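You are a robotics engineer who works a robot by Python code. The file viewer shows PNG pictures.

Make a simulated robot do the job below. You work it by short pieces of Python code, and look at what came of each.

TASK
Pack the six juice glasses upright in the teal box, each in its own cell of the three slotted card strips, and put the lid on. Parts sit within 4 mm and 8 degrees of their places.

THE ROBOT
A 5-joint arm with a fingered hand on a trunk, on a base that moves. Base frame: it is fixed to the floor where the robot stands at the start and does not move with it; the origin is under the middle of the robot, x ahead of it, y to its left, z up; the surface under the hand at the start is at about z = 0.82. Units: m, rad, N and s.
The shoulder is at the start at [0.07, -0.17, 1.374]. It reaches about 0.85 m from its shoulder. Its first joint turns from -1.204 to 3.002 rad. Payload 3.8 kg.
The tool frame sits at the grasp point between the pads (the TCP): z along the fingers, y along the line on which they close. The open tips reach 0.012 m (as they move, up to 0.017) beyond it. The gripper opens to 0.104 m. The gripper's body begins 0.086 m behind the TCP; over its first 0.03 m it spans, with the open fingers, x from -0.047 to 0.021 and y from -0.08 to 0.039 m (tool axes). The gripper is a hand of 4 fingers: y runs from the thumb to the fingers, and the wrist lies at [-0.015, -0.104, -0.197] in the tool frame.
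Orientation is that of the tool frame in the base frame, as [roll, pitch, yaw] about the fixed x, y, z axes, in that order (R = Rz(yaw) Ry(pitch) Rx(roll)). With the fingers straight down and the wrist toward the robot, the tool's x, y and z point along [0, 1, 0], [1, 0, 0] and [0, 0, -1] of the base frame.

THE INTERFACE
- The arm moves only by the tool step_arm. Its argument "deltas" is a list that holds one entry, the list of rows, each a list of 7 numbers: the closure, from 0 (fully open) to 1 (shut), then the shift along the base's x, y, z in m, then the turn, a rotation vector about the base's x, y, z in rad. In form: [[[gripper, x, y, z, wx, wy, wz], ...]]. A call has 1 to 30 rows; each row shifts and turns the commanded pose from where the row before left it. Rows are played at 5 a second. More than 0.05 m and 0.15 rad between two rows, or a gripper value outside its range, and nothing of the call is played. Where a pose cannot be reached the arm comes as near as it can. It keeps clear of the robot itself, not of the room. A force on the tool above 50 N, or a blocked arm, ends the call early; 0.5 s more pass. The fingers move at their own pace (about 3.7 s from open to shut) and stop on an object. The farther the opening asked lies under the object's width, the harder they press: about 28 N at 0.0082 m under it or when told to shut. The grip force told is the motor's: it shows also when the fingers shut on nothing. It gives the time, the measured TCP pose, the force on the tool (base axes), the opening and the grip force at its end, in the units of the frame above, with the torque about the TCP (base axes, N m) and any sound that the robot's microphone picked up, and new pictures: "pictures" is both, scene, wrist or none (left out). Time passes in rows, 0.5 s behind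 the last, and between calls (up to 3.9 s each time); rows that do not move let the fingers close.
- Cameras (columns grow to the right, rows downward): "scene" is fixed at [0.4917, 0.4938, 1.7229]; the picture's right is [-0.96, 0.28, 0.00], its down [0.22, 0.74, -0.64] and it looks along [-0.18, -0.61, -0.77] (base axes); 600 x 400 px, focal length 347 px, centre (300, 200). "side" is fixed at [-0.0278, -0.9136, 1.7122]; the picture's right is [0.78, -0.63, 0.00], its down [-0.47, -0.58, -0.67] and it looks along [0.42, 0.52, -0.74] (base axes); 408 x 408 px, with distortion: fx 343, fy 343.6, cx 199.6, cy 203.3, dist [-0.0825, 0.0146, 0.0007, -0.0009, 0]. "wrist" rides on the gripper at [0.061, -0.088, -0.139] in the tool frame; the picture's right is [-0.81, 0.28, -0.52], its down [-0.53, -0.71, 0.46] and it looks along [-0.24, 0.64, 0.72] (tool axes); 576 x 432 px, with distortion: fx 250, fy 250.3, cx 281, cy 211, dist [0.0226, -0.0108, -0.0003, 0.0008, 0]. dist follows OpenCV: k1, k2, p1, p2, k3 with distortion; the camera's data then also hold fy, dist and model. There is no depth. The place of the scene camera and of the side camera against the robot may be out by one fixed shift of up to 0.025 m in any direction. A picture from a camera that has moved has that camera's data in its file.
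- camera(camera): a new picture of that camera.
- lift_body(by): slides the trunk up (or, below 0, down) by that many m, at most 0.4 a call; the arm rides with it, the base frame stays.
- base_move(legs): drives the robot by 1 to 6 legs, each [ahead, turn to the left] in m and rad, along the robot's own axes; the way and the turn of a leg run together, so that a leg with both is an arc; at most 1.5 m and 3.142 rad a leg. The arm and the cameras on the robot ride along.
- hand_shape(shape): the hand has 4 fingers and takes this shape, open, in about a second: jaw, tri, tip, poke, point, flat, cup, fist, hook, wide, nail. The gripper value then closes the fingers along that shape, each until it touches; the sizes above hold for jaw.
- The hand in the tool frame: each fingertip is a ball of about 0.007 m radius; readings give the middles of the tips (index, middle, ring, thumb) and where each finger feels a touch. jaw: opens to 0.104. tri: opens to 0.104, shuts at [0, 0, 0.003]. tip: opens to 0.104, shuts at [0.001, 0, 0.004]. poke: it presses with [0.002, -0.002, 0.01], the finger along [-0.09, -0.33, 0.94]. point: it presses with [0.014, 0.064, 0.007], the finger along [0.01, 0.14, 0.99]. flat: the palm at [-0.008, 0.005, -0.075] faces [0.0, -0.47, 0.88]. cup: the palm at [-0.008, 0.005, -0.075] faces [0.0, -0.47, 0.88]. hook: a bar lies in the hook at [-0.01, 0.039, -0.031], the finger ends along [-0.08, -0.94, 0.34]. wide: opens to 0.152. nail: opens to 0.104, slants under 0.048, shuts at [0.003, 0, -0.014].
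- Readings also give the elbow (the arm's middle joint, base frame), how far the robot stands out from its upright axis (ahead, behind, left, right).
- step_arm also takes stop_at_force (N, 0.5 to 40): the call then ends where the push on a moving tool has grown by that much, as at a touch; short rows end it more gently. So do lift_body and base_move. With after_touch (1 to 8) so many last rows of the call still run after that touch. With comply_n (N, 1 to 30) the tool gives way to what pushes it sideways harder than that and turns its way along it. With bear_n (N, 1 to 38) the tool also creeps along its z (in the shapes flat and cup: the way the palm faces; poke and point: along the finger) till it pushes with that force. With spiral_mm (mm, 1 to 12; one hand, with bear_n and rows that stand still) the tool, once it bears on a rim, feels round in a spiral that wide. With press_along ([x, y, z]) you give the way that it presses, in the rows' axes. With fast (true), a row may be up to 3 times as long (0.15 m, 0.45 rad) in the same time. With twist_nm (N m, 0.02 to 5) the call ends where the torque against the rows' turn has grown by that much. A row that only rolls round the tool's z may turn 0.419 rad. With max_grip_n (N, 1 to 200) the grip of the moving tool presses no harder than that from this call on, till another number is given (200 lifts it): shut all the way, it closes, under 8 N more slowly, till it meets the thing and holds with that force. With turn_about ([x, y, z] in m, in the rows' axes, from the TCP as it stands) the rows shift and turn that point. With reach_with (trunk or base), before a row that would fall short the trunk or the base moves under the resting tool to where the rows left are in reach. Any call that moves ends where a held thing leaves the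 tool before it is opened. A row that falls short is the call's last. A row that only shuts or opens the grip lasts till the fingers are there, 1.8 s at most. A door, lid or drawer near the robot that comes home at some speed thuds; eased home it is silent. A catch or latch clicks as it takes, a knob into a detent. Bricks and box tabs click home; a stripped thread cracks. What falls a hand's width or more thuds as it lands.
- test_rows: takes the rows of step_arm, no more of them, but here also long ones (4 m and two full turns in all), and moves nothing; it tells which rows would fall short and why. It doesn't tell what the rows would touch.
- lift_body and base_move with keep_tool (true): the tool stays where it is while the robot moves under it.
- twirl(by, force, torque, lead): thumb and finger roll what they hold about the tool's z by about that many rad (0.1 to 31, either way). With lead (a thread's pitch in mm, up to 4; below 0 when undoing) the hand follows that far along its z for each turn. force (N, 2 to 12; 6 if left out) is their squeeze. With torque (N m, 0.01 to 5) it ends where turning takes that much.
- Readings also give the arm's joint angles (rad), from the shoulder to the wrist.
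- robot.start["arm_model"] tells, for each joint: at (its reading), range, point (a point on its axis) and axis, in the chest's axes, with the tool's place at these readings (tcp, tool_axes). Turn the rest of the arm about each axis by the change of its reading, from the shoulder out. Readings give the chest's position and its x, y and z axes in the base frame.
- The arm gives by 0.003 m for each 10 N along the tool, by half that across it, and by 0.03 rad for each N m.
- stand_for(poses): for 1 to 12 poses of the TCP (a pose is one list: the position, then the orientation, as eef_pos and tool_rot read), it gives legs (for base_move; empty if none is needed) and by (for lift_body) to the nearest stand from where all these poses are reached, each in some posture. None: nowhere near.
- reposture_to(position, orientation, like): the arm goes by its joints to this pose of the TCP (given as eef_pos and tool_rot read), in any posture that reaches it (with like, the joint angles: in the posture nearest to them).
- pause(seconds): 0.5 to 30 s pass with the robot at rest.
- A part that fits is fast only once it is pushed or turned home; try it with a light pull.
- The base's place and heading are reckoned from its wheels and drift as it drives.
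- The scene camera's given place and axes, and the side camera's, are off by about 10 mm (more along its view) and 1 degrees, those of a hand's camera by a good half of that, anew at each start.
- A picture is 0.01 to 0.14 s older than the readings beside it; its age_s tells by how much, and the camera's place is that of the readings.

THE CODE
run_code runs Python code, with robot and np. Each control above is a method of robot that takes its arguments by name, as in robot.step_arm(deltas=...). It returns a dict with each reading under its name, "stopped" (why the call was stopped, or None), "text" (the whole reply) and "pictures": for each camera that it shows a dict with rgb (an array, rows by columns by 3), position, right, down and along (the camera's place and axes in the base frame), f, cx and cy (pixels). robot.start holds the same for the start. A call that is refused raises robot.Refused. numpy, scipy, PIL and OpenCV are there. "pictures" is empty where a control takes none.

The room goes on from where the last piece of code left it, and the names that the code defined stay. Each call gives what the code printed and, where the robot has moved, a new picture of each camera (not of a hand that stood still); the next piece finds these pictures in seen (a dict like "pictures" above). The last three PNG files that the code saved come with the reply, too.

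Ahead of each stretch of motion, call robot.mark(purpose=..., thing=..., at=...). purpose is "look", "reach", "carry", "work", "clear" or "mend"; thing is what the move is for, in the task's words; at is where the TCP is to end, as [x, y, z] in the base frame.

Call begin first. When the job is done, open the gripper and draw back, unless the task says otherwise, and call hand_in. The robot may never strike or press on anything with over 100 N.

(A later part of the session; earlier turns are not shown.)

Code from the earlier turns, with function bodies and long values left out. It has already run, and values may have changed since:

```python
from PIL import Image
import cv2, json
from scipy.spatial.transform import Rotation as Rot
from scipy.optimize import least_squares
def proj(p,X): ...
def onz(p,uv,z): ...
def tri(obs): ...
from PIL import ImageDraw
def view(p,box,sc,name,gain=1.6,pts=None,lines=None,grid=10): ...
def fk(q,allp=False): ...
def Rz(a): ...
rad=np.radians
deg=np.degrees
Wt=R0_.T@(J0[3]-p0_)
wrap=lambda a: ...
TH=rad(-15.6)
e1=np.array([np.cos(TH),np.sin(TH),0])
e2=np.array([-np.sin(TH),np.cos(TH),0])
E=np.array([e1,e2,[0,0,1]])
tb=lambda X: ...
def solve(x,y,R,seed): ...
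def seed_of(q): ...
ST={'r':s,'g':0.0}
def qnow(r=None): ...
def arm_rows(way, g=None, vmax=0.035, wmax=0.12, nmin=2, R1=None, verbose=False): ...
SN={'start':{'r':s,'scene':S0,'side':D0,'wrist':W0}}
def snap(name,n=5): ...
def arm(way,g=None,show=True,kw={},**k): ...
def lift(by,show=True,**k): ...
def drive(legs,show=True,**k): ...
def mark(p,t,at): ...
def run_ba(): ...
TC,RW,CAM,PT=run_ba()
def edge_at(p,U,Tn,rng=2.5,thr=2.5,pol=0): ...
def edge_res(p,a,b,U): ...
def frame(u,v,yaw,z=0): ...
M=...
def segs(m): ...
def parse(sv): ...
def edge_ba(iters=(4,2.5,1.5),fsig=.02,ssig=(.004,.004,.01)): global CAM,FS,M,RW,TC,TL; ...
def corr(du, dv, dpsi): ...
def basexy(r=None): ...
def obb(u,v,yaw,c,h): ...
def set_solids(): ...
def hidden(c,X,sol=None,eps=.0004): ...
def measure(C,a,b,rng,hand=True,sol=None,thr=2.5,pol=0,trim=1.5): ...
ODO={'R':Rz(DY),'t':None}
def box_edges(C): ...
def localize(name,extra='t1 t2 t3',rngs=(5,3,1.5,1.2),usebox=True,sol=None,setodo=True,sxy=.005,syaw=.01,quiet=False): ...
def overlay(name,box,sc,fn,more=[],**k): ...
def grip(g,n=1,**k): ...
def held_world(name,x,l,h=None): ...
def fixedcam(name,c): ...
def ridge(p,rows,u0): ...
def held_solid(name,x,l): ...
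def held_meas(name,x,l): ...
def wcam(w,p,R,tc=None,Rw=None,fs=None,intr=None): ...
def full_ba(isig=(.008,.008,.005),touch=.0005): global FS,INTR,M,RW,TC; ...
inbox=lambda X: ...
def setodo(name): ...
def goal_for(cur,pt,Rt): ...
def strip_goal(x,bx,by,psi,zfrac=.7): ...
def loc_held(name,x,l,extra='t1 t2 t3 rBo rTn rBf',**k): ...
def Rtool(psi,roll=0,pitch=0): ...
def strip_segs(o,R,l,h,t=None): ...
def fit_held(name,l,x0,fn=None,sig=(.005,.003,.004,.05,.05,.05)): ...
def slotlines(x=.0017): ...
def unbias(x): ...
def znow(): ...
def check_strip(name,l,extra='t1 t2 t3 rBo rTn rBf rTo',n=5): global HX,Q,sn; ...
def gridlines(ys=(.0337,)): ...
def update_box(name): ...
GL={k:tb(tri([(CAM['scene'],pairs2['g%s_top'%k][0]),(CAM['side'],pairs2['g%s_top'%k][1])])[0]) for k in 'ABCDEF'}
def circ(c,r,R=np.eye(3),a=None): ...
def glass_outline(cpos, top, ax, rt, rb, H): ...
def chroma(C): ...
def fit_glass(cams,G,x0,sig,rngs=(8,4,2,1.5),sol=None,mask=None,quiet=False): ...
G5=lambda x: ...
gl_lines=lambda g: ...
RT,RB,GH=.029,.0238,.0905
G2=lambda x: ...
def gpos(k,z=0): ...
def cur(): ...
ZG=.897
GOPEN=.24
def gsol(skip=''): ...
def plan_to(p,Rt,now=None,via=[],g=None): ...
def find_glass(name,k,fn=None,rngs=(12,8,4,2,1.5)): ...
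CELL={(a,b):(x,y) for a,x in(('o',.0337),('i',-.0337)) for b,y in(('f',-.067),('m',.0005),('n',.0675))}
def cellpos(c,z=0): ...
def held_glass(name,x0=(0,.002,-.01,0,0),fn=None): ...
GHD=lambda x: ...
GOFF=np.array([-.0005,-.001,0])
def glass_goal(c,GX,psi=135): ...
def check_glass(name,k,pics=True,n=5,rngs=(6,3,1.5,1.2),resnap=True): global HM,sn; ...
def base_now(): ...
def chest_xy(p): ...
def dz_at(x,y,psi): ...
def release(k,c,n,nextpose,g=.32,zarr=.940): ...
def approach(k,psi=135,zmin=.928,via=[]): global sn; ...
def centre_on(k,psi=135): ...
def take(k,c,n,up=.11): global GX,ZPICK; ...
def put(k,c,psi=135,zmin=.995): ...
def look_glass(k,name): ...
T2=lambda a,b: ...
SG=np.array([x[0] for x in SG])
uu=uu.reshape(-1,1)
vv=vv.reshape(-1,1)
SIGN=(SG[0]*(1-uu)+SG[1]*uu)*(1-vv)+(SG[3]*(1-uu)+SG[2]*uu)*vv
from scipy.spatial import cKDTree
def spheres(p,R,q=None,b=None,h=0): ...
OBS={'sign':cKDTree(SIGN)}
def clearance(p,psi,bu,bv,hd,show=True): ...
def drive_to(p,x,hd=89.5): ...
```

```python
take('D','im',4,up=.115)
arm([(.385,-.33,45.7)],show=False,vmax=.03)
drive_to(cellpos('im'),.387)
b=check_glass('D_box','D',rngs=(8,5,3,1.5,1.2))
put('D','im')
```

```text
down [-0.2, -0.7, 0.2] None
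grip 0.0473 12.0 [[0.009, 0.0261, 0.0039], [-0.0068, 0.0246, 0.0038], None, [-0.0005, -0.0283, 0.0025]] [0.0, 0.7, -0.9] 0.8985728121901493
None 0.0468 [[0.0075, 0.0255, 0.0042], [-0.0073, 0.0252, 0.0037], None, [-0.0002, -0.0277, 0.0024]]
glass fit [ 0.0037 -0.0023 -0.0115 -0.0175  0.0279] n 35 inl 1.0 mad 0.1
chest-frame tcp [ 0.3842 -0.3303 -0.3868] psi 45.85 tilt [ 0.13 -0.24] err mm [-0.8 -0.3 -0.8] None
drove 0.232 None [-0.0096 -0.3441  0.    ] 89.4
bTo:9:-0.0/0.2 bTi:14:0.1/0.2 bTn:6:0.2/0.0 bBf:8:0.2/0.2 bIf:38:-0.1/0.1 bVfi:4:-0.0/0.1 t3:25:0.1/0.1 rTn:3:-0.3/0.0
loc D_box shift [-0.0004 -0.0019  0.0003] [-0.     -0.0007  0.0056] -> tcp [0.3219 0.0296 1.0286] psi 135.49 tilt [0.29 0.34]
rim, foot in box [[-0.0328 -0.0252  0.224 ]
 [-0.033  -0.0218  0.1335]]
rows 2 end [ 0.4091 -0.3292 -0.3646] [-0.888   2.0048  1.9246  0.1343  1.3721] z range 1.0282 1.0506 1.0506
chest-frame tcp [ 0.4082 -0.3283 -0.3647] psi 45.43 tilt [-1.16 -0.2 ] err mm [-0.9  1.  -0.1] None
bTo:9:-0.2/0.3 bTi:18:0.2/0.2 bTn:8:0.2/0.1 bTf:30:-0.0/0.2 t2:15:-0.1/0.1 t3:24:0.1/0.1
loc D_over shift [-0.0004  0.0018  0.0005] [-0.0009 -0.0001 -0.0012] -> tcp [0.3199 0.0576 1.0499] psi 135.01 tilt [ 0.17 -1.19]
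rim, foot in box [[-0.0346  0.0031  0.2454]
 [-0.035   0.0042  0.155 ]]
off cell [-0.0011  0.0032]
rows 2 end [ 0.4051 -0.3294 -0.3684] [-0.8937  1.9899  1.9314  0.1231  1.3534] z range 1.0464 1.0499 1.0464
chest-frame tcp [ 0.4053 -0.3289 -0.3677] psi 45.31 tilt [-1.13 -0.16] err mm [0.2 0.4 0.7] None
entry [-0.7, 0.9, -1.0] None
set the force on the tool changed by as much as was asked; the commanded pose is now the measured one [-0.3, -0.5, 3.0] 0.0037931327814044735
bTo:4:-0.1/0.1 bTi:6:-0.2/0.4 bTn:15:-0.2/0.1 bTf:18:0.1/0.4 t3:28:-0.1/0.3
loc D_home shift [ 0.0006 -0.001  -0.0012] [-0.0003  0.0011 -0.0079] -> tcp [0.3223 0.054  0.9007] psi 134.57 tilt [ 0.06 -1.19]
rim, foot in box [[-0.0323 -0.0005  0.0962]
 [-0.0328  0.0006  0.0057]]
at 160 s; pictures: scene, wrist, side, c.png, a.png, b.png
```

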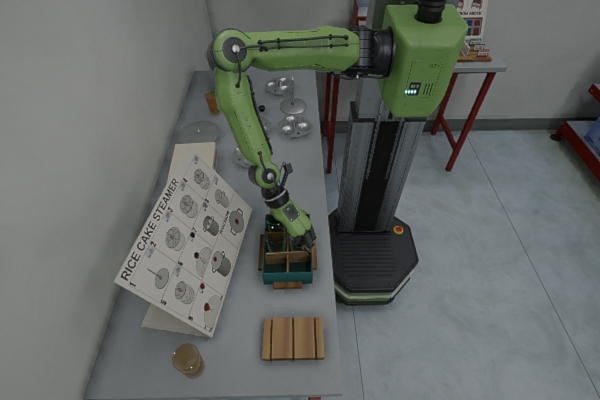

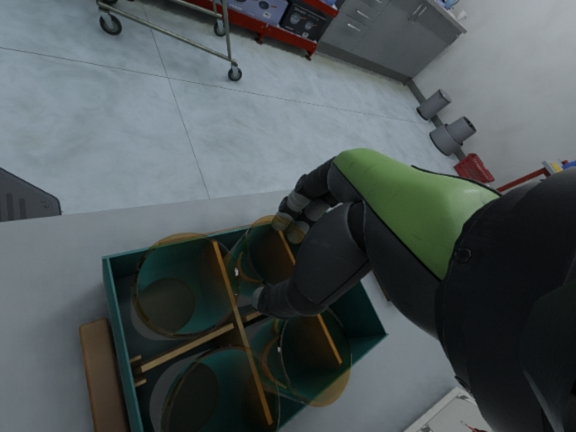

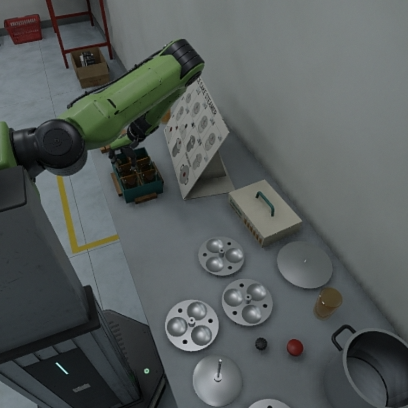

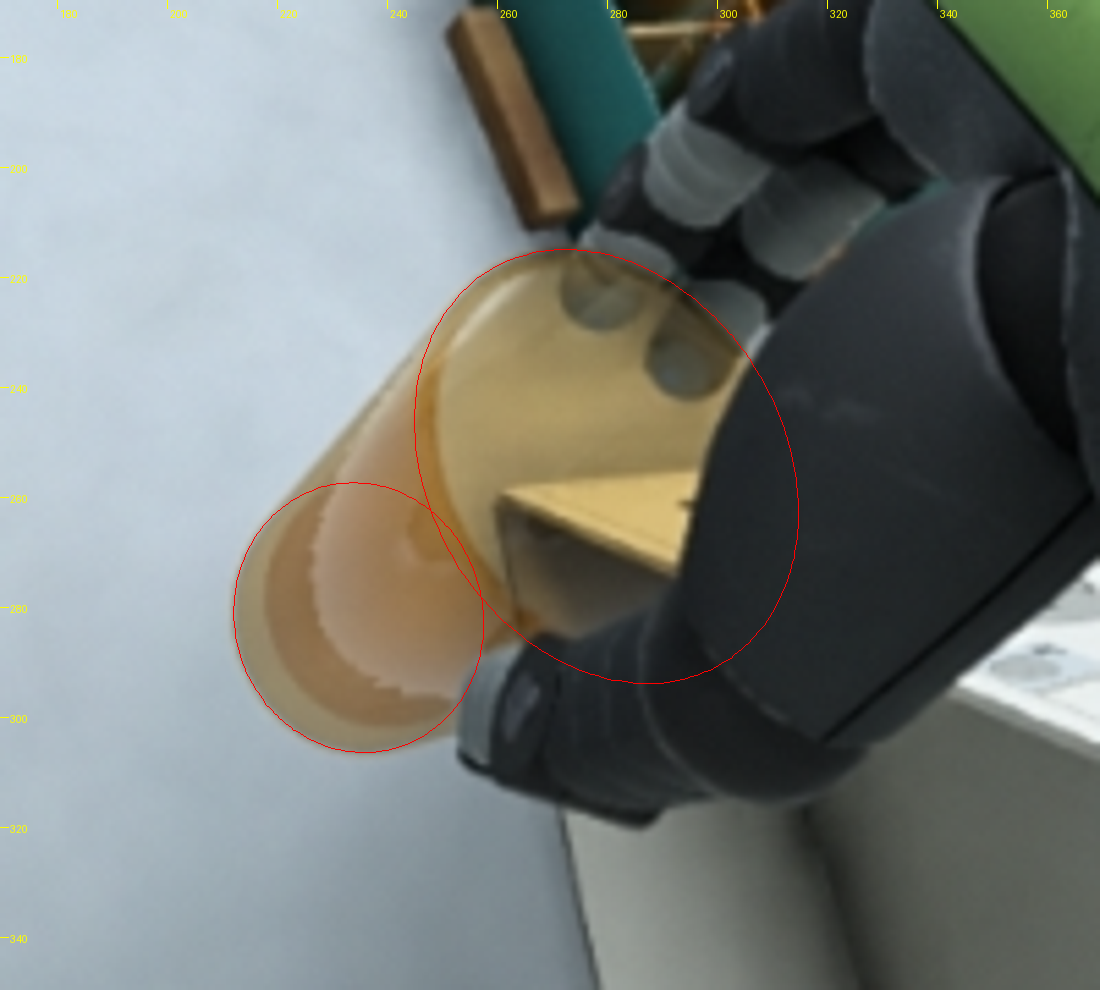

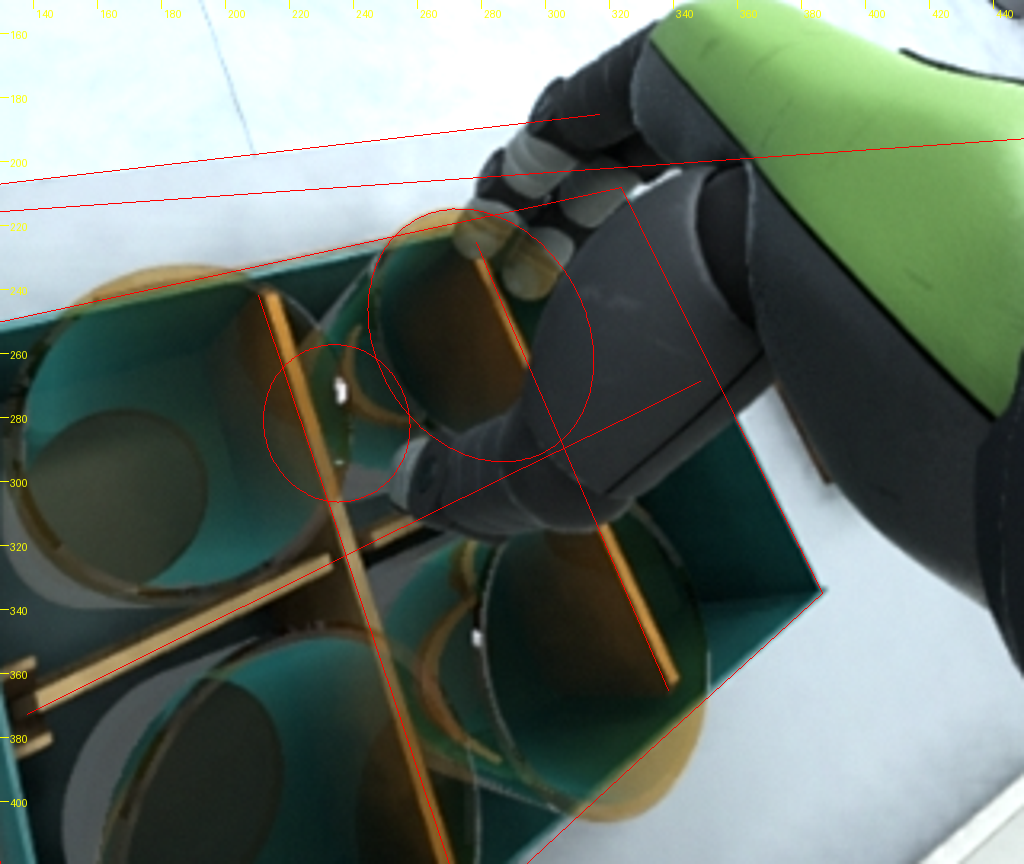

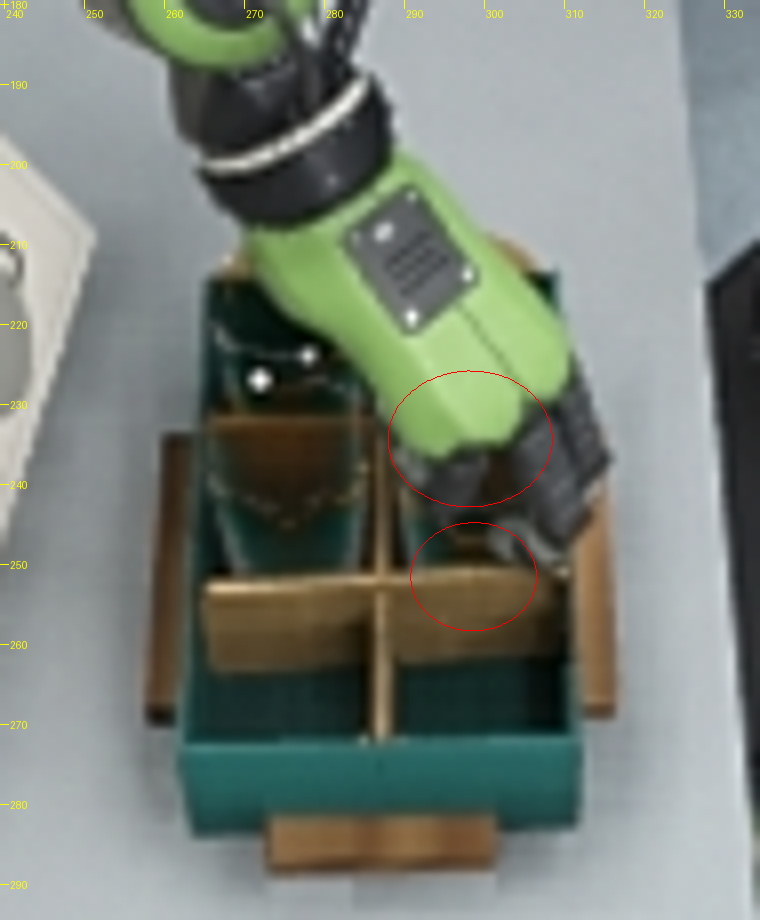

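```python
pr=onz(CAM['side'],[(342.3,358),(349,338),(360,330),(373,327.5),(392,332),(406,342),(347,378),(360,397),(374,407)],.98); pr=tb(pr)
c=least_squares(lambda x:np.hypot(pr[:,0]-x[0],pr[:,1]-x[1])-x[2],[.62,-.86,.08]).x; print('pot',c)
POT=np.concatenate([circ(c[0]*e1+c[1]*e2+[0,0,z],c[2]) for z in np.linspace(.82,.985,12)]+[np.linspace([.635,-.747,.966],[.582,-.756,.966],10)@E,np.linspace([.635,-.747,.966],[.64,-.79,.966],6)@E])
OBS['pot']=cKDTree(POT); print('rod',tb(T2((292.5,76),(219.7,360))[0]))
x=fit_glass([CAM['scene'],CAM['side']],G2,[*GL['F'][:2],0],[.01,.01,.001],rngs=(2,2,1.5)); GL['F'][:2]=x[:2]
x=fit_glass([fixedcam('C_home','scene'),CAM['side']],G2,[*GL['E'][:2],0],[.01,.01,.001],rngs=(2,2,1.5)); GL['E'][:2]=x[:2]
for bv,hd in((.03,89),(.07,89),(.1,80),(.1,70),(.12,60)):
    for ps in(-25,-15,0): clearance(gpos('F',.899),hd+ps,0,bv,hd)
for bv,hd in((-.62,40),(-.62,50),(-.62,60),(-.55,45),(-.55,55)):
    for ps in(-15,0,20,45): clearance(gpos('E',.899),hd+ps,-.014,bv,hd)
```

```text
pot [ 0.6356 -0.8586  0.0851]
rod [ 0.3341 -0.7001  0.9644]
glass fit [ 0.5805  0.3696 -0.0007] n 148 inl 0.9 mad 0.21
glass fit [ 0.6739 -0.6599 -0.0003] n 99 inl 0.81 mad 0.16
64 0.03 89 [ 0.3497 -0.5744] dz 0.453 [-0.97  1.58  1.55 -0.24  1.94] {'sign': 0.032, 'pot': 0.865, 'wall': 0.176}
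74 0.03 89 [ 0.3497 -0.5744] dz 0.453 [-0.94  1.54  1.49 -0.07  1.75] {'sign': 0.026, 'pot': 0.854, 'wall': 0.181}
89 0.03 89 [ 0.3497 -0.5744] dz 0.444 [-0.93  1.55  1.39  0.18  1.55] {'sign': 0.021, 'pot': 0.853, 'wall': 0.166}
64 0.07 89 [ 0.3097 -0.5751] dz 0.483 [-0.93  1.41  1.53 -0.22  1.76] {'sign': 0.032, 'pot': 0.86, 'wall': 0.176}
74 0.07 89 [ 0.3097 -0.5751] dz 0.482 [-0.91  1.4   1.46 -0.05  1.61] {'sign': 0.026, 'pot': 0.857, 'wall': 0.181}
89 0.07 89 [ 0.3097 -0.5751] dz 0.473 [-0.93  1.43  1.37  0.2   1.43] {'sign': 0.021, 'pot': 0.863, 'wall': 0.166}
55 0.1 80 [ 0.3663 -0.5248] dz 0.445 [-0.99  1.66  1.72 -0.41  2.02] {'sign': 0.038, 'pot': 0.876, 'wall': 0.173}
65 0.1 80 [ 0.3663 -0.5248] dz 0.447 [-0.95  1.6   1.66 -0.25  1.81] {'sign': 0.032, 'pot': 0.858, 'wall': 0.176}
80 0.1 80 [ 0.3663 -0.5248] dz 0.444 [-0.93  1.58  1.57  0.01  1.58] {'sign': 0.024, 'pot': 0.853, 'wall': 0.183}
45 0.1 70 [ 0.4519 -0.4532] dz 0.413 [-1.15  2.15  1.8  -0.54  2.53] {'sign': 0.045, 'pot': 0.943, 'wall': 0.171}
55 0.1 70 [ 0.4519 -0.4532] dz 0.393 [-1.02  2.03  1.81 -0.41  2.24] {'sign': 0.038, 'pot': 0.895, 'wall': 0.173}
70 0.1 70 [ 0.4519 -0.4532] dz 0.381 [-0.93  1.93  1.75 -0.18  1.93] {'sign': 0.029, 'pot': 0.857, 'wall': 0.179}
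35 0.12 60 [ 0.5064 -0.3779] unreachable
45 0.12 60 [ 0.5064 -0.3779] dz 0.381 [-1.12  2.41  1.84 -0.5   2.63] {'sign': 0.045, 'pot': 0.952, 'wall': 0.171}
60 0.12 60 [ 0.5064 -0.3779] dz 0.335 [-0.92  2.25  1.86 -0.28  2.25] {'sign': 0.035, 'pot': 0.885, 'wall': 0.175}
25 -0.62 40 [ 0.5013 -0.4727] dz 0.372 [-1.05  2.16  1.64 -0.25  2.38] {'sign': 0.471, 'pot': 0.048, 'wall': 0.072}
40 -0.62 40 [ 0.5013 -0.4727] dz 0.344 [-0.92  2.07  1.59 -0.02  2.07] {'sign': 0.487, 'pot': 0.037, 'wall': 0.077}
60 -0.62 40 [ 0.5013 -0.4727] dz 0.311 [-0.85  2.04  1.48  0.33  1.77] {'sign': 0.475, 'pot': 0.027, 'wall': 0.081}
85 -0.62 40 [ 0.5013 -0.4727] dz 0.247 [-0.8   2.1   1.27  0.81  1.49] {'sign': 0.467, 'pot': 0.032, 'wall': 0.08}
35 -0.62 50 [ 0.4116 -0.5526] dz 0.413 [-0.97  1.77  1.54 -0.13  1.98] {'sign': 0.489, 'pot': 0.04, 'wall': 0.075}
50 -0.62 50 [ 0.4116 -0.5526] dz 0.403 [-0.93  1.73  1.45  0.12  1.73] {'sign': 0.48, 'pot': 0.031, 'wall': 0.078}
70 -0.62 50 [ 0.4116 -0.5526] dz 0.379 [-0.91  1.77  1.31  0.47  1.49] {'sign': 0.47, 'pot': 0.027, 'wall': 0.085}
95 -0.62 50 [ 0.4116 -0.5526] dz 0.329 [-0.93  1.87  1.12  0.91  1.23] {'sign': 0.468, 'pot': 0.038, 'wall': 0.062}
45 -0.62 60 [ 0.3094 -0.6157] dz 0.468 [-0.92  1.44  1.32  0.09  1.65] {'sign': 0.484, 'pot': 0.033, 'wall': 0.078}
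60 -0.62 60 [ 0.3094 -0.6157] dz 0.454 [-0.93  1.47  1.22  0.35  1.47] {'sign': 0.475, 'pot': 0.027, 'wall': 0.081}
80 -0.62 60 [ 0.3094 -0.6157] dz 0.421 [-0.96  1.55  1.09  0.69  1.27] {'sign': 0.468, 'pot': 0.03, 'wall': 0.089}
105 -0.62 60 [ 0.3094 -0.6157] dz 0.368 [-1.03  1.69  0.92  1.09  1.03] {'sign': 0.468, 'pot': 0.037, 'wall': 0.045}
30 -0.55 45 [ 0.4087 -0.5641] dz 0.413 [-0.97  1.75  1.5  -0.09  1.97] {'sign': 0.481, 'pot': 0.044, 'wall': 0.073}
45 -0.55 45 [ 0.4087 -0.5641] dz 0.402 [-0.93  1.73  1.41  0.16  1.73] {'sign': 0.484, 'pot': 0.033, 'wall': 0.078}
65 -0.55 45 [ 0.4087 -0.5641] dz 0.375 [-0.91  1.76  1.27  0.52  1.48] {'sign': 0.472, 'pot': 0.027, 'wall': 0.083}
90 -0.55 45 [ 0.4087 -0.5641] dz 0.322 [-0.94  1.87  1.07  0.96  1.23] {'sign': 0.467, 'pot': 0.035, 'wall': 0.071}
40 -0.55 55 [ 0.3045 -0.6265] dz 0.466 [-0.92  1.44  1.28  0.13  1.65] {'sign': 0.487, 'pot': 0.037, 'wall': 0.077}
55 -0.55 55 [ 0.3045 -0.6265] dz 0.450 [-0.93  1.47  1.18  0.39  1.47] {'sign': 0.477, 'pot': 0.029, 'wall': 0.08}
75 -0.55 55 [ 0.3045 -0.6265] dz 0.416 [-0.96  1.55  1.05  0.73  1.27] {'sign': 0.469, 'pot': 0.028, 'wall': 0.088}
100 -0.55 55 [ 0.3045 -0.6265] dz 0.358 [-1.03  1.69  0.87  1.15  1.02] {'sign': 0.469, 'pot': 0.037, 'wall': 0.053}
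at 160 s; pictures: none, as the robot has not moved
```

```python
def path_clear(rows,glass=False):
    p,R=cur(); b,h=base_now(); sd=seed_of(qnow()); out={k:9 for k in list(OBS)+['wall']}
    for r in rows:
        p=p+ODO['R']@r[1:4]; R=Rot.from_rotvec(ODO['R']@r[4:]).as_matrix()@R; c=Rz(-h)@(p-b); _,q,sd,_=solve(c[0],c[1],Rz(-h)@R,sd)
        L=spheres(p,R,q,b,h)+([(p+R@[0,0,z],.03) for z in(0,.03,.06)] if glass else []); P=np.array([l[0] for l in L]); rr=np.array([l[1] for l in L])
        for k,t in OBS.items(): out[k]=min(out[k],round(float((t.query(P)[0]-rr).min()),3))
        out['wall']=min(out['wall'],round(float((.82-P@e1-rr).min()),3))
    print('path clearance',out); return min(out.values())
release('D','im',4,(.322,-.575,-31),g=.34,zarr=.95)
mark('reach','juice glass 5',gpos('F',ZG))
drive_to(gpos('F'),.322); snap('F_hi',4)
localize('F_hi',extra='t1 t2 rTn rTi rTo',usebox=False,rngs=(4,3,1.5,1.2))
Rt=Rtool(58); way,tilt,zend,rows=plan_to(gpos('F')-Rt@GOFF,Rt,g=GOPEN); print(robot.test_rows(deltas=[rows])['text'][:80])
if path_clear(rows)>.025: d=approach('F',58)
```

```text
open 0.0705 None [-0.3, 1.0, -0.3]
up 0.14992760370491642 [0.5, 0.2, 1.3] None
drove 0.397 None [-0.0071  0.0362  0.    ] 88.9
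t1:33:0.2/0.6 rTn:20:0.0/0.3 rTi:39:0.0/0.1 rTo:7:0.0/0.0
loc F_hi shift [-0.002   0.0047 -0.0003] [ 0.0002 -0.0002  0.002 ] -> tcp [0.327  0.4339 1.0514] psi 134.37 tilt [ 0.15 -1.18]
rows 16 end [ 0.3459 -0.5836 -0.4541] [-1.0102  1.6099  1.5547 -0.2991  2.0608] z range 0.9655 1.0511 0.9657
every row is in reach
fingertips at the last pose, as now bent (base frame): [[0
path clearance {'sign': 0.066, 'pot': 0.895, 'wall': 0.179}
rows 16 end [ 0.3459 -0.5836 -0.4541] [-1.0102  1.6099  1.5547 -0.2991  2.0608] z range 0.9655 1.0511 0.9657
chest-frame tcp [ 0.3462 -0.584  -0.4538] psi -31.05 tilt [-0.15  0.13] err mm [ 0.3 -0.4  0.3] None
glass fit [0.5797 0.3634 0.0035] n 58 inl 1.0 mad 0.13
glass rim in tool [-0.0019 -0.0059  0.0575] table offset [-0.0017 -0.0051]
at 170 s; pictures: scene, wrist, side, a.png
```

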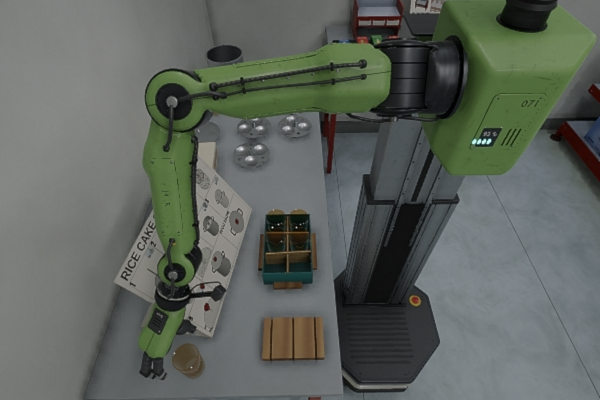

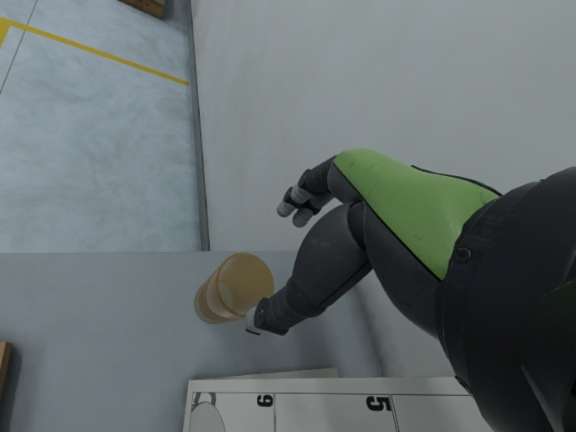

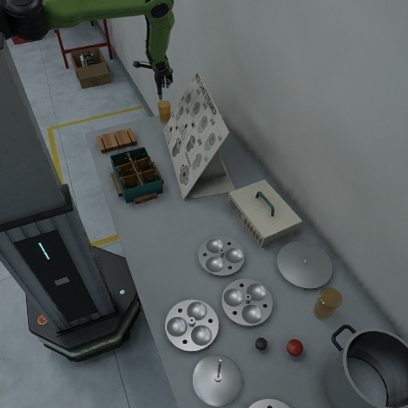

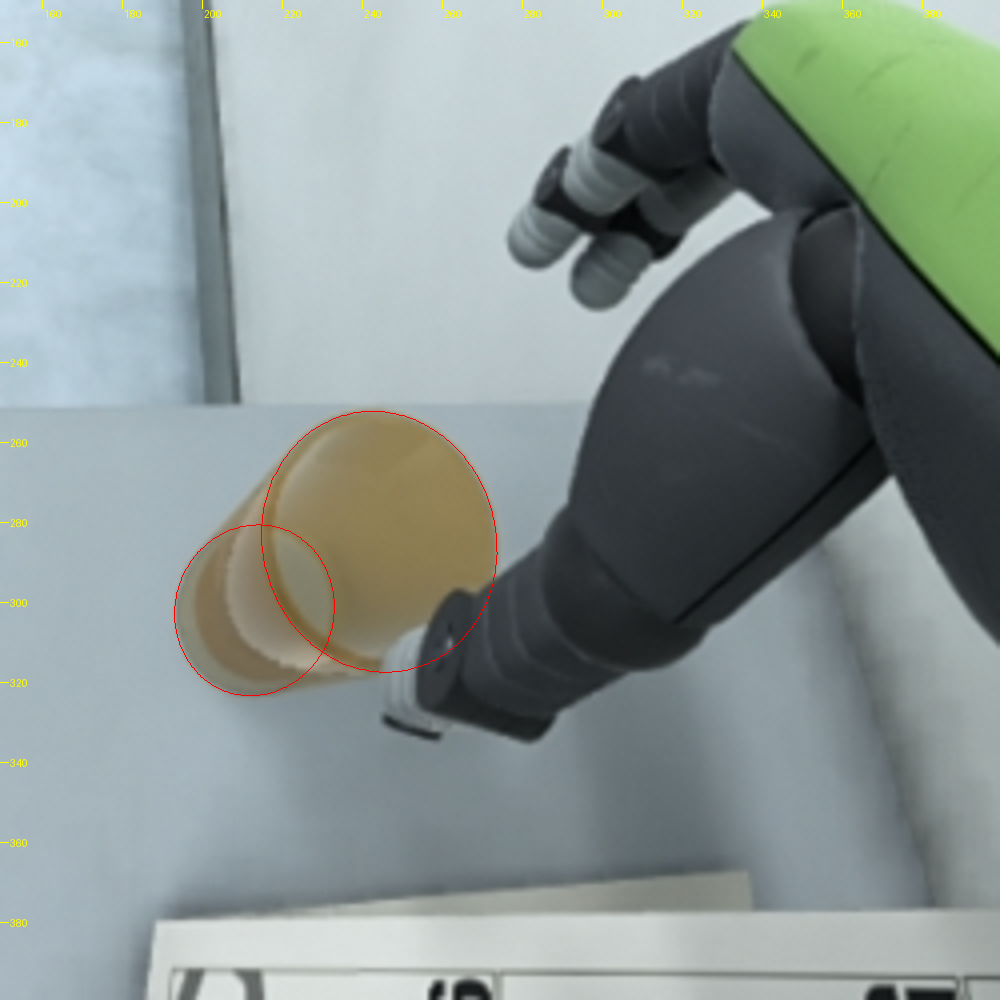

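```python
CELL[('o','n')]=(.0337,.068)
centre_on('F',58); take('F','on',5,up=.065)
rows,P,Qq=arm_rows([(.385,-.39,46)],vmax=.03,wmax=.1,verbose=True); assert path_clear(rows,True)>.025 and P[2]+ST['r']['chest position'][2]>1.008
arm([(.385,-.39,46)],show=False,vmax=.03,wmax=.1)
drive_to(cellpos('on'),.388)
b=check_glass('F_box','F',rngs=(8,5,3,1.5,1.2))
put('F','on')
```

```text
rows 2 end [ 0.3411 -0.5824 -0.4572] [-1.0016  1.587   1.5607 -0.3055  2.0329] z range 0.9633 0.9666 0.9633
chest-frame tcp [ 0.3407 -0.582  -0.4572] psi -31.11 tilt [-0.16 -0.33] err mm [-0.4  0.4 -0. ] None
down [0.9, 0.0, -0.6] None
grip 0.0471 12.2 [[0.0072, 0.0243, 0.0038], [-0.0078, 0.0245, 0.0038], None, [-0.0003, -0.0305, 0.0035]] [-0.3, -0.2, -0.5] 0.8989141274400694
None 0.047 [[0.0066, 0.0242, 0.004], [-0.0078, 0.0247, 0.0033], None, [0.0002, -0.0302, 0.0036]]
glass fit [-0.0003 -0.0033 -0.0116 -0.0147  0.0196] n 32 inl 1.0 mad 0.14
rows 19 end [ 0.385  -0.39   -0.4021] [-0.9517  1.848   1.7489  0.2889  1.1882] z range 0.9641 1.0208 1.0208
path clearance {'sign': 0.046, 'pot': 0.881, 'wall': 0.182}
chest-frame tcp [ 0.3841 -0.3889 -0.4031] psi 45.64 tilt [ 0.15 -0.13] err mm [-0.9  1.1 -1. ] None
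drove -0.306 None [-0.0127 -0.2587  0.    ] 89.5
bTo:37:-0.2/0.1 bTn:9:0.1/0.1 t1:21:-0.0/0.2 t2:8:-0.3/0.1 t3:28:-0.5/0.2
loc F_box shift [0.0028 0.002  0.0018] [-0.0011  0.0032  0.0148] -> tcp [0.3832 0.1173 1.0204] psi 136.15 tilt [-0.1  -0.13]
rim, foot in box [[0.0325 0.0645 0.216 ]
 [0.032  0.0665 0.1255]]
rows 2 end [ 0.3882 -0.3903 -0.4008] [-0.9508  1.8603  1.7532  0.2694  1.2196] z range 1.0192 1.0206 1.0206
chest-frame tcp [ 0.3875 -0.3906 -0.4013] psi 44.63 tilt [-0.67 -0.32] err mm [-0.7 -0.3 -0.4] None
bTo:37:-0.2/0.1 bTn:11:0.1/0.2 t1:23:-0.1/0.2 t2:7:-0.4/0.1 t3:23:-0.7/0.4
loc F_over shift [-0.0002 -0.0005  0.0012] [-0.001   0.0027  0.0052] -> tcp [0.3843 0.1185 1.0215] psi 135.29 tilt [ 0.2  -0.81]
rim, foot in box [[0.0336 0.0657 0.2171]
 [0.0336 0.0667 0.1266]]
off cell [-0.0001 -0.0018]
entry [-0.3, 0.2, -1.7] None
set the force on the tool changed by as much as was asked; the commanded pose is now the measured one [0.4, -0.5, 0.0] 0.0038035412144548086
bTo:24:-0.0/0.1 bTn:13:0.0/0.2 t1:27:0.1/0.2 t3:8:-0.4/0.3
loc F_home shift [ 0.0003 -0.0031  0.0004] [-0.0002  0.0005 -0.0023] -> tcp [0.3852 0.1165 0.9027] psi 134.96 tilt [ 0.25 -0.54]
rim, foot in box [[0.0344 0.0637 0.0983]
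 [0.0345 0.065  0.0078]]
at 187 s; pictures: scene, wrist, side, c.png, a.png, b.png
```

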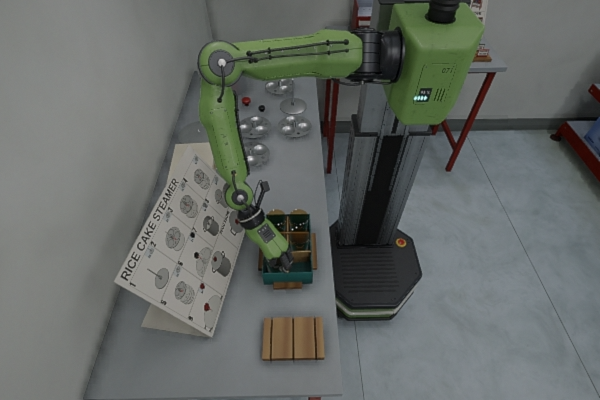

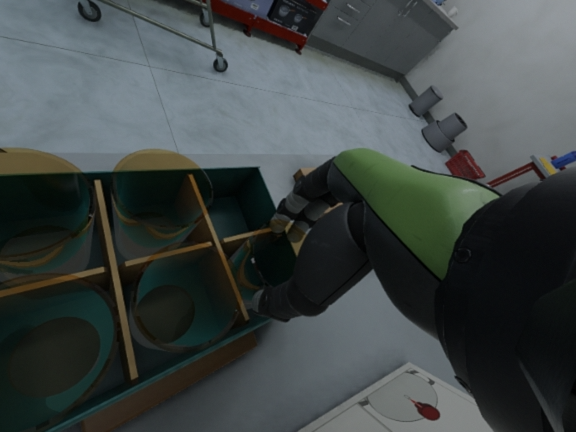

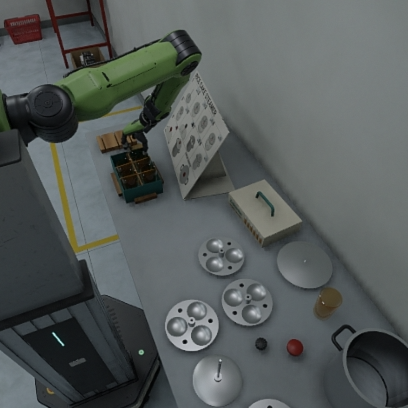

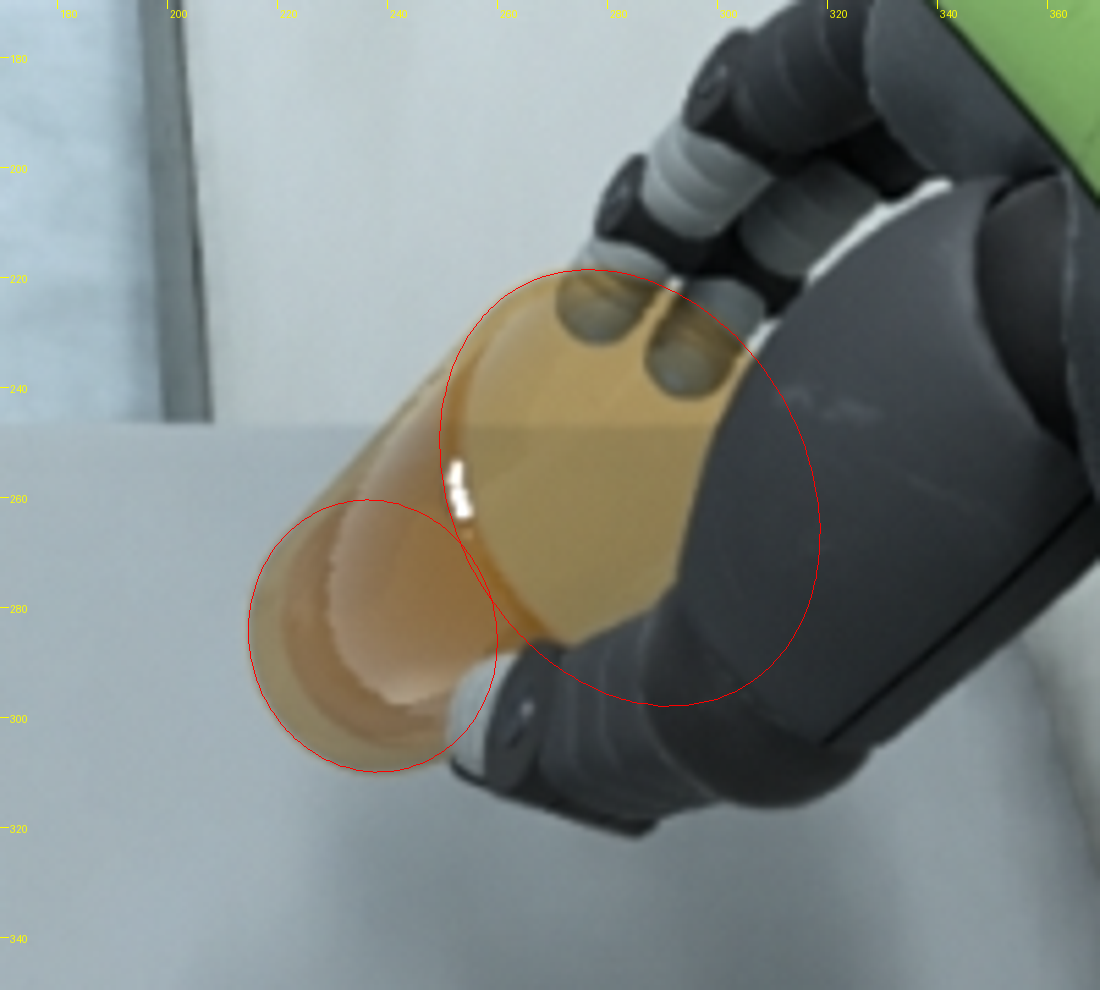

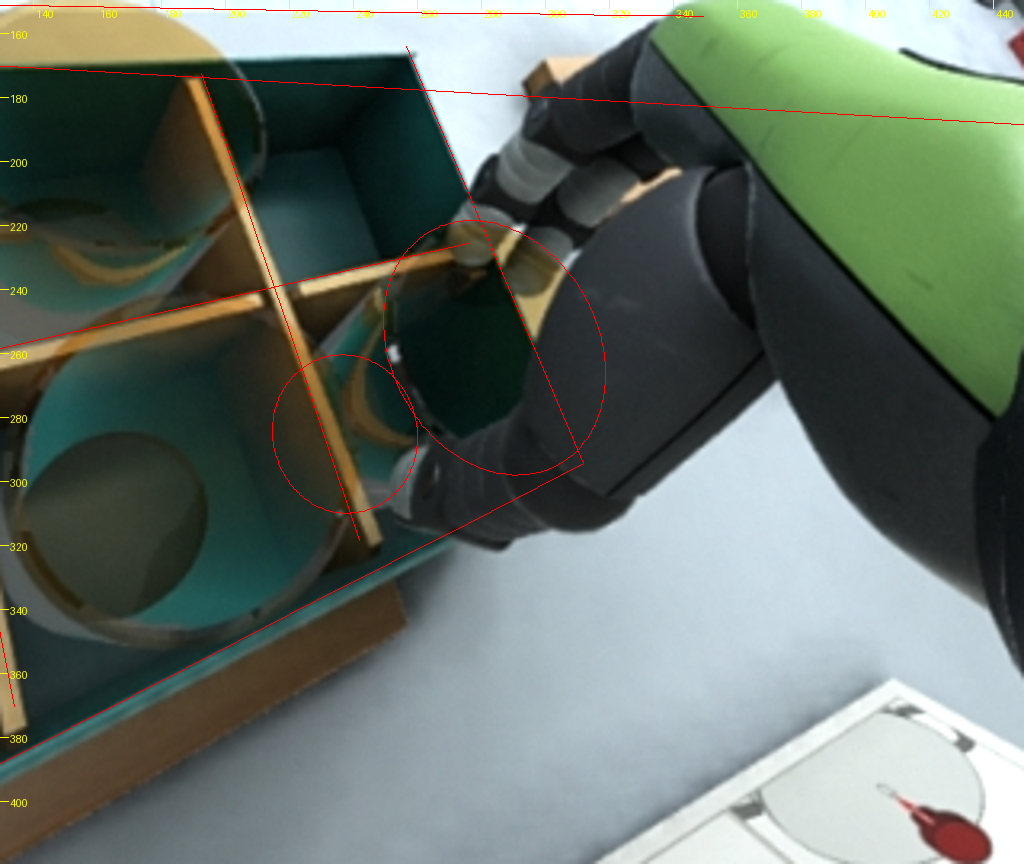

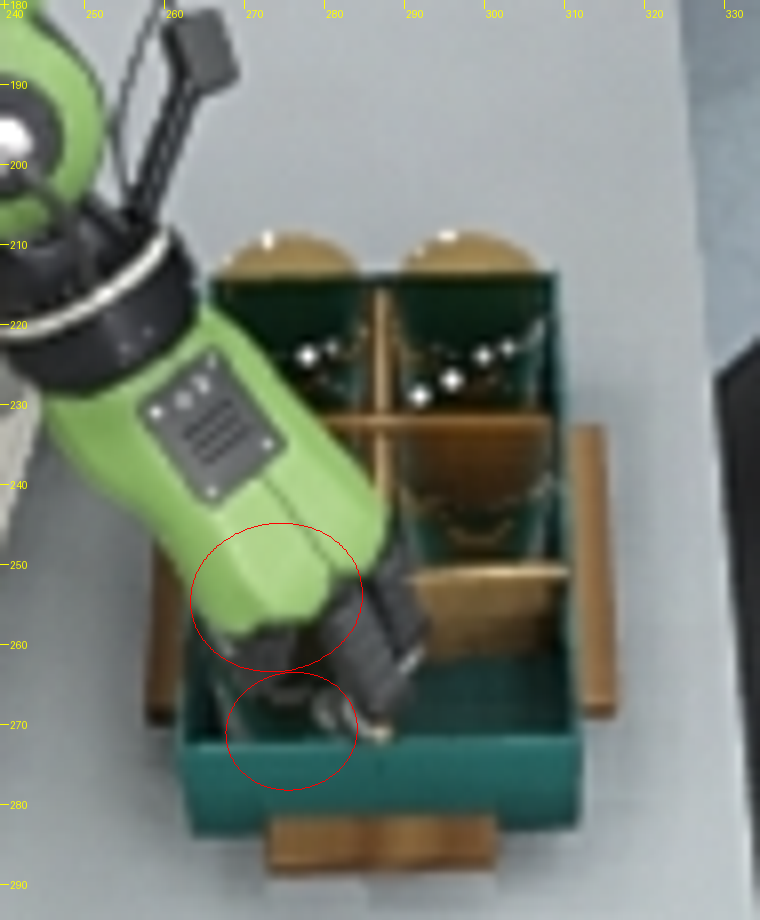

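```python
def rectify(C,z,sc=4000,gain=2.6,marks='box'):
    xs=np.arange(-.085,.085,1/sc); ys=np.arange(.12,-.12,-1/sc); X,Y=np.meshgrid(xs,ys); Rb=Rz(TH+M['by']); o=frame(M['bu'],M['bv'],M['by'],M['z0'])(0,0,0)
    U=proj(C,np.c_[X.ravel(),Y.ravel(),np.full(X.size,z)]@Rb.T+o).astype(np.float32).reshape(*X.shape,2)
    a=cv2.remap(C['f32'],U[...,0],U[...,1],cv2.INTER_CUBIC); im=Image.fromarray((255*np.clip(a*gain/255,0,1)**.8).astype(np.uint8)); d=ImageDraw.Draw(im); T=lambda x,y:((x+.085)*sc,(.12-y)*sc)
    if marks=='box':
        for w,l in((M['bw'],M['bl']),(M['bw']-M['bt'],M['bl']-M['bt'])): d.rectangle([T(-w,l),T(w,-l)],outline='red')
        d.line([T(0,.1),T(0,-.1)],fill='red')
        for y in(.0337,-.0337): d.line([T(-.066,y),T(.066,y)],fill='red')
    elif marks=='glass':
        for x in(.0337,-.0337):
            for y in(-.0673,0,.0673): d.ellipse([T(x-RT,y+RT),T(x+RT,y-RT)],outline='red')
    return im
def pair(ims,fn):
    o=Image.new('RGB',(sum(i.width for i in ims),ims[0].height)); x=0
    for i in ims: o.paste(i,(x,0)); x+=i.width
    o.save(fn)
pair([rectify(CAM['F_home'],.0605),rectify(CAM['F_home'],.094,marks='glass')],'a.png')
pair([rectify(CAM['F_over'],.0605),rectify(CAM['F_over'],.094,marks='glass')],'b.png')
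```

```text
at 187 s; pictures: a.png, b.png
```

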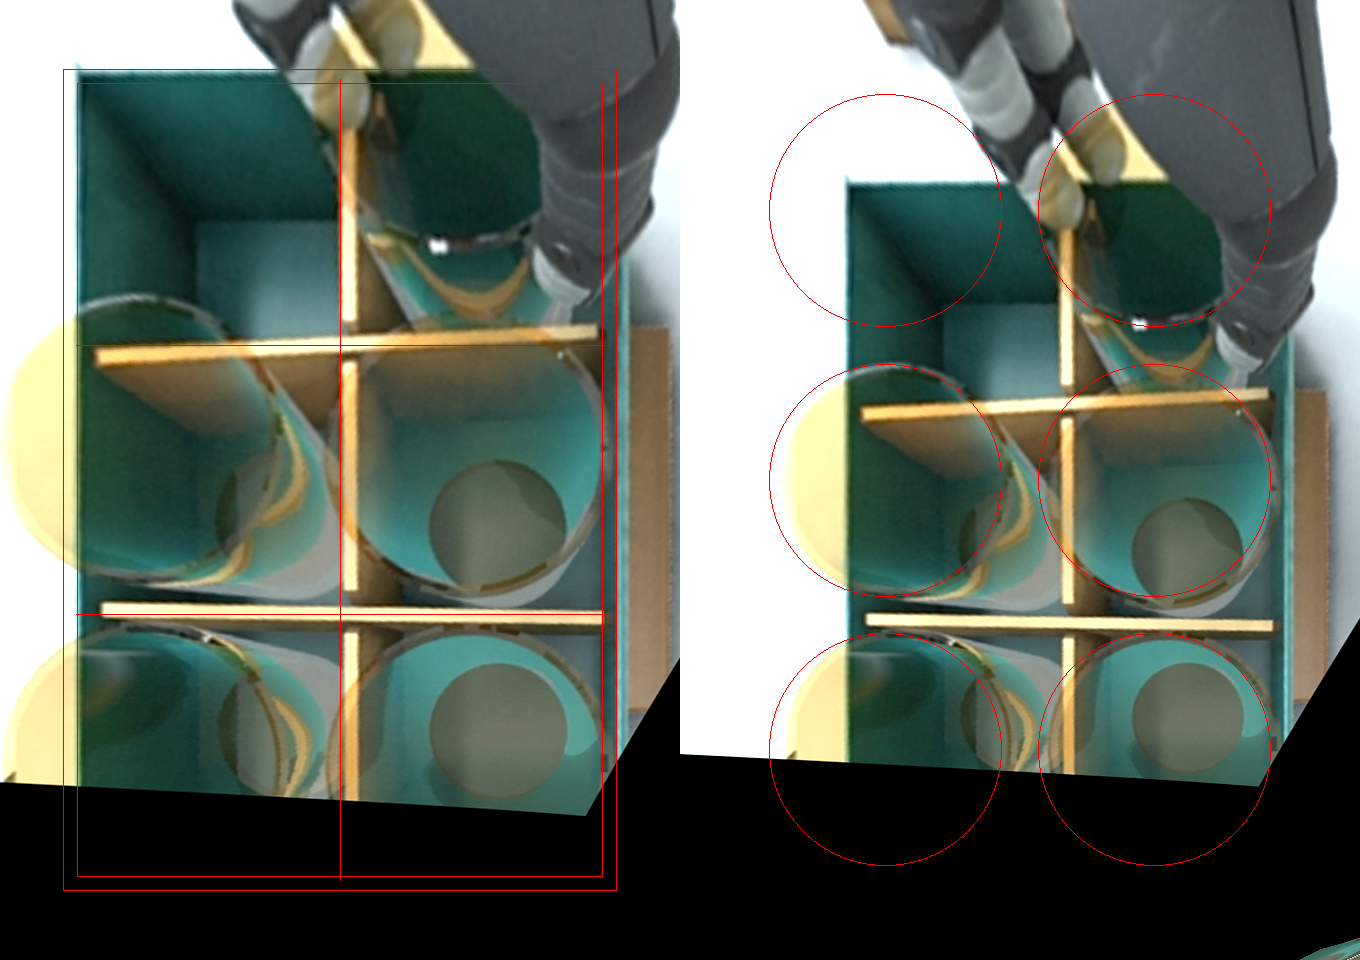

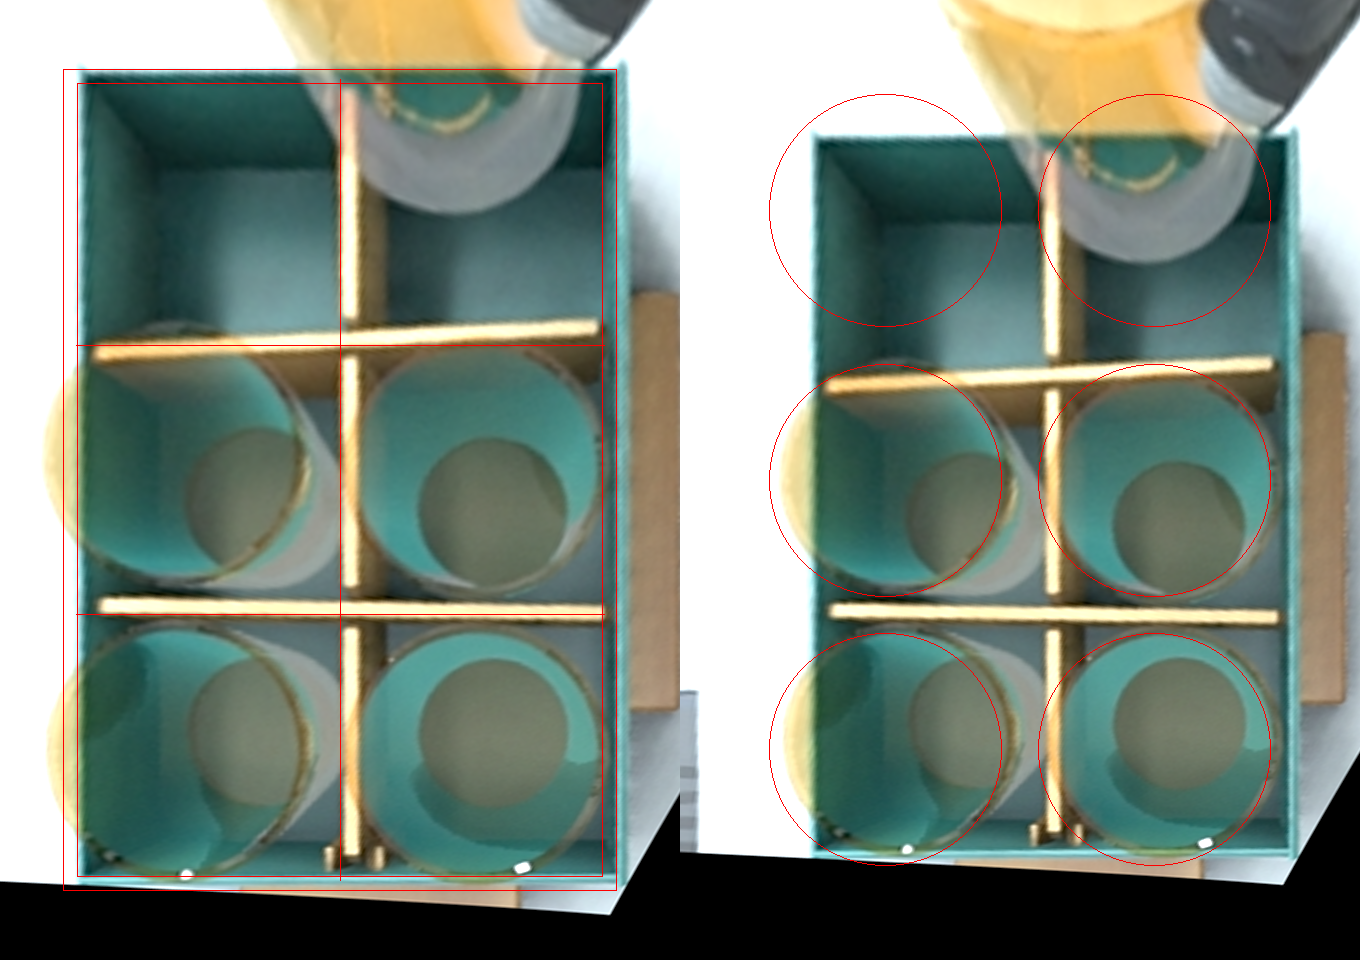

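```python
ODO['t']=ODO['t']-.0033*e1
p,R=cur(); way,tilt,zend,rows=plan_to(p+.0025*e1+.0022*e2,R,now=(p,R)); arm(way,R1=tilt,show=False,nmin=1)
lift(-.005,stop_at_force=4,show=False); print(ST['r']['stopped'],znow()-ZPICK)
release('F','on',5,(.385,-.39,46),g=.34,zarr=1.02)
snap('F_out',5)
_be=box_edges
def box_edges(C):
    ks=_be(C); c=inbox(C['position'])
    if 'bTo' in ks and c[0]>.01: ks[ks.index('bTo')]='bIo'
    return ks
localize('F_out',extra='t1 t2',rngs=(2,1.5,1.2))
pair([rectify(CAM['F_out'],.0605),rectify(CAM['F_out'],.094,marks='glass')],'a.png')
print(tb(base_now()[0]),deg(base_now()[1]-TH))
for bv,hd,ps in((-.58,45,-20),(-.58,48,-25),(-.55,45,-25),(-.55,42,-22)): clearance(gpos('E',.899),hd+ps,-.014,bv,hd)
```

```text
rows 2 end [ 0.3905 -0.3936 -0.3994] [-0.9495  1.8644  1.7401  0.2823  1.2256] z range 0.9031 0.9046 0.9046
chest-frame tcp [ 0.3909 -0.3939 -0.3991] psi 44.43 tilt [-0.58 -0.37] err mm [ 0.4 -0.3  0.3] None
the force on the tool changed by as much as was asked; the commanded pose is now the measured one 0.003220754262399428
open 0.0684 None [0.5, -0.5, -0.5]
up 0.12140536952515157 [0.4, 0.4, 0.3] None
bIo:40:-0.2/0.4 bTi:35:0.4/0.3 bTf:24:-0.0/0.1 t1:24:0.3/0.2 t2:6:0.4/0.1
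loc F_out shift [ 0.0003 -0.0003  0.0018] [-0.0002 -0.001  -0.0098] -> tcp [0.3843 0.1166 1.0235] psi 134.42 tilt [ 0.37 -0.64]
[-0.0099 -0.2638  0.    ] 89.93489656208962
25 -0.58 45 [ 0.4299 -0.5429] dz 0.407 [-1.02  1.87  1.57 -0.22  2.16] {'sign': 0.471, 'pot': 0.048, 'wall': 0.072}
23 -0.58 48 [ 0.4009 -0.5647] dz 0.424 [-1.03  1.79  1.56 -0.25  2.15] {'sign': 0.467, 'pot': 0.049, 'wall': 0.071}
20 -0.55 45 [ 0.4087 -0.5641] dz 0.420 [-1.04  1.82  1.55 -0.24  2.18] {'sign': 0.46, 'pot': 0.049, 'wall': 0.071}
20 -0.55 42 [ 0.4377 -0.542 ] dz 0.405 [-1.04  1.92  1.57 -0.24  2.24] {'sign': 0.46, 'pot': 0.049, 'wall': 0.071}
at 192 s; pictures: scene, wrist, side, a.png
```

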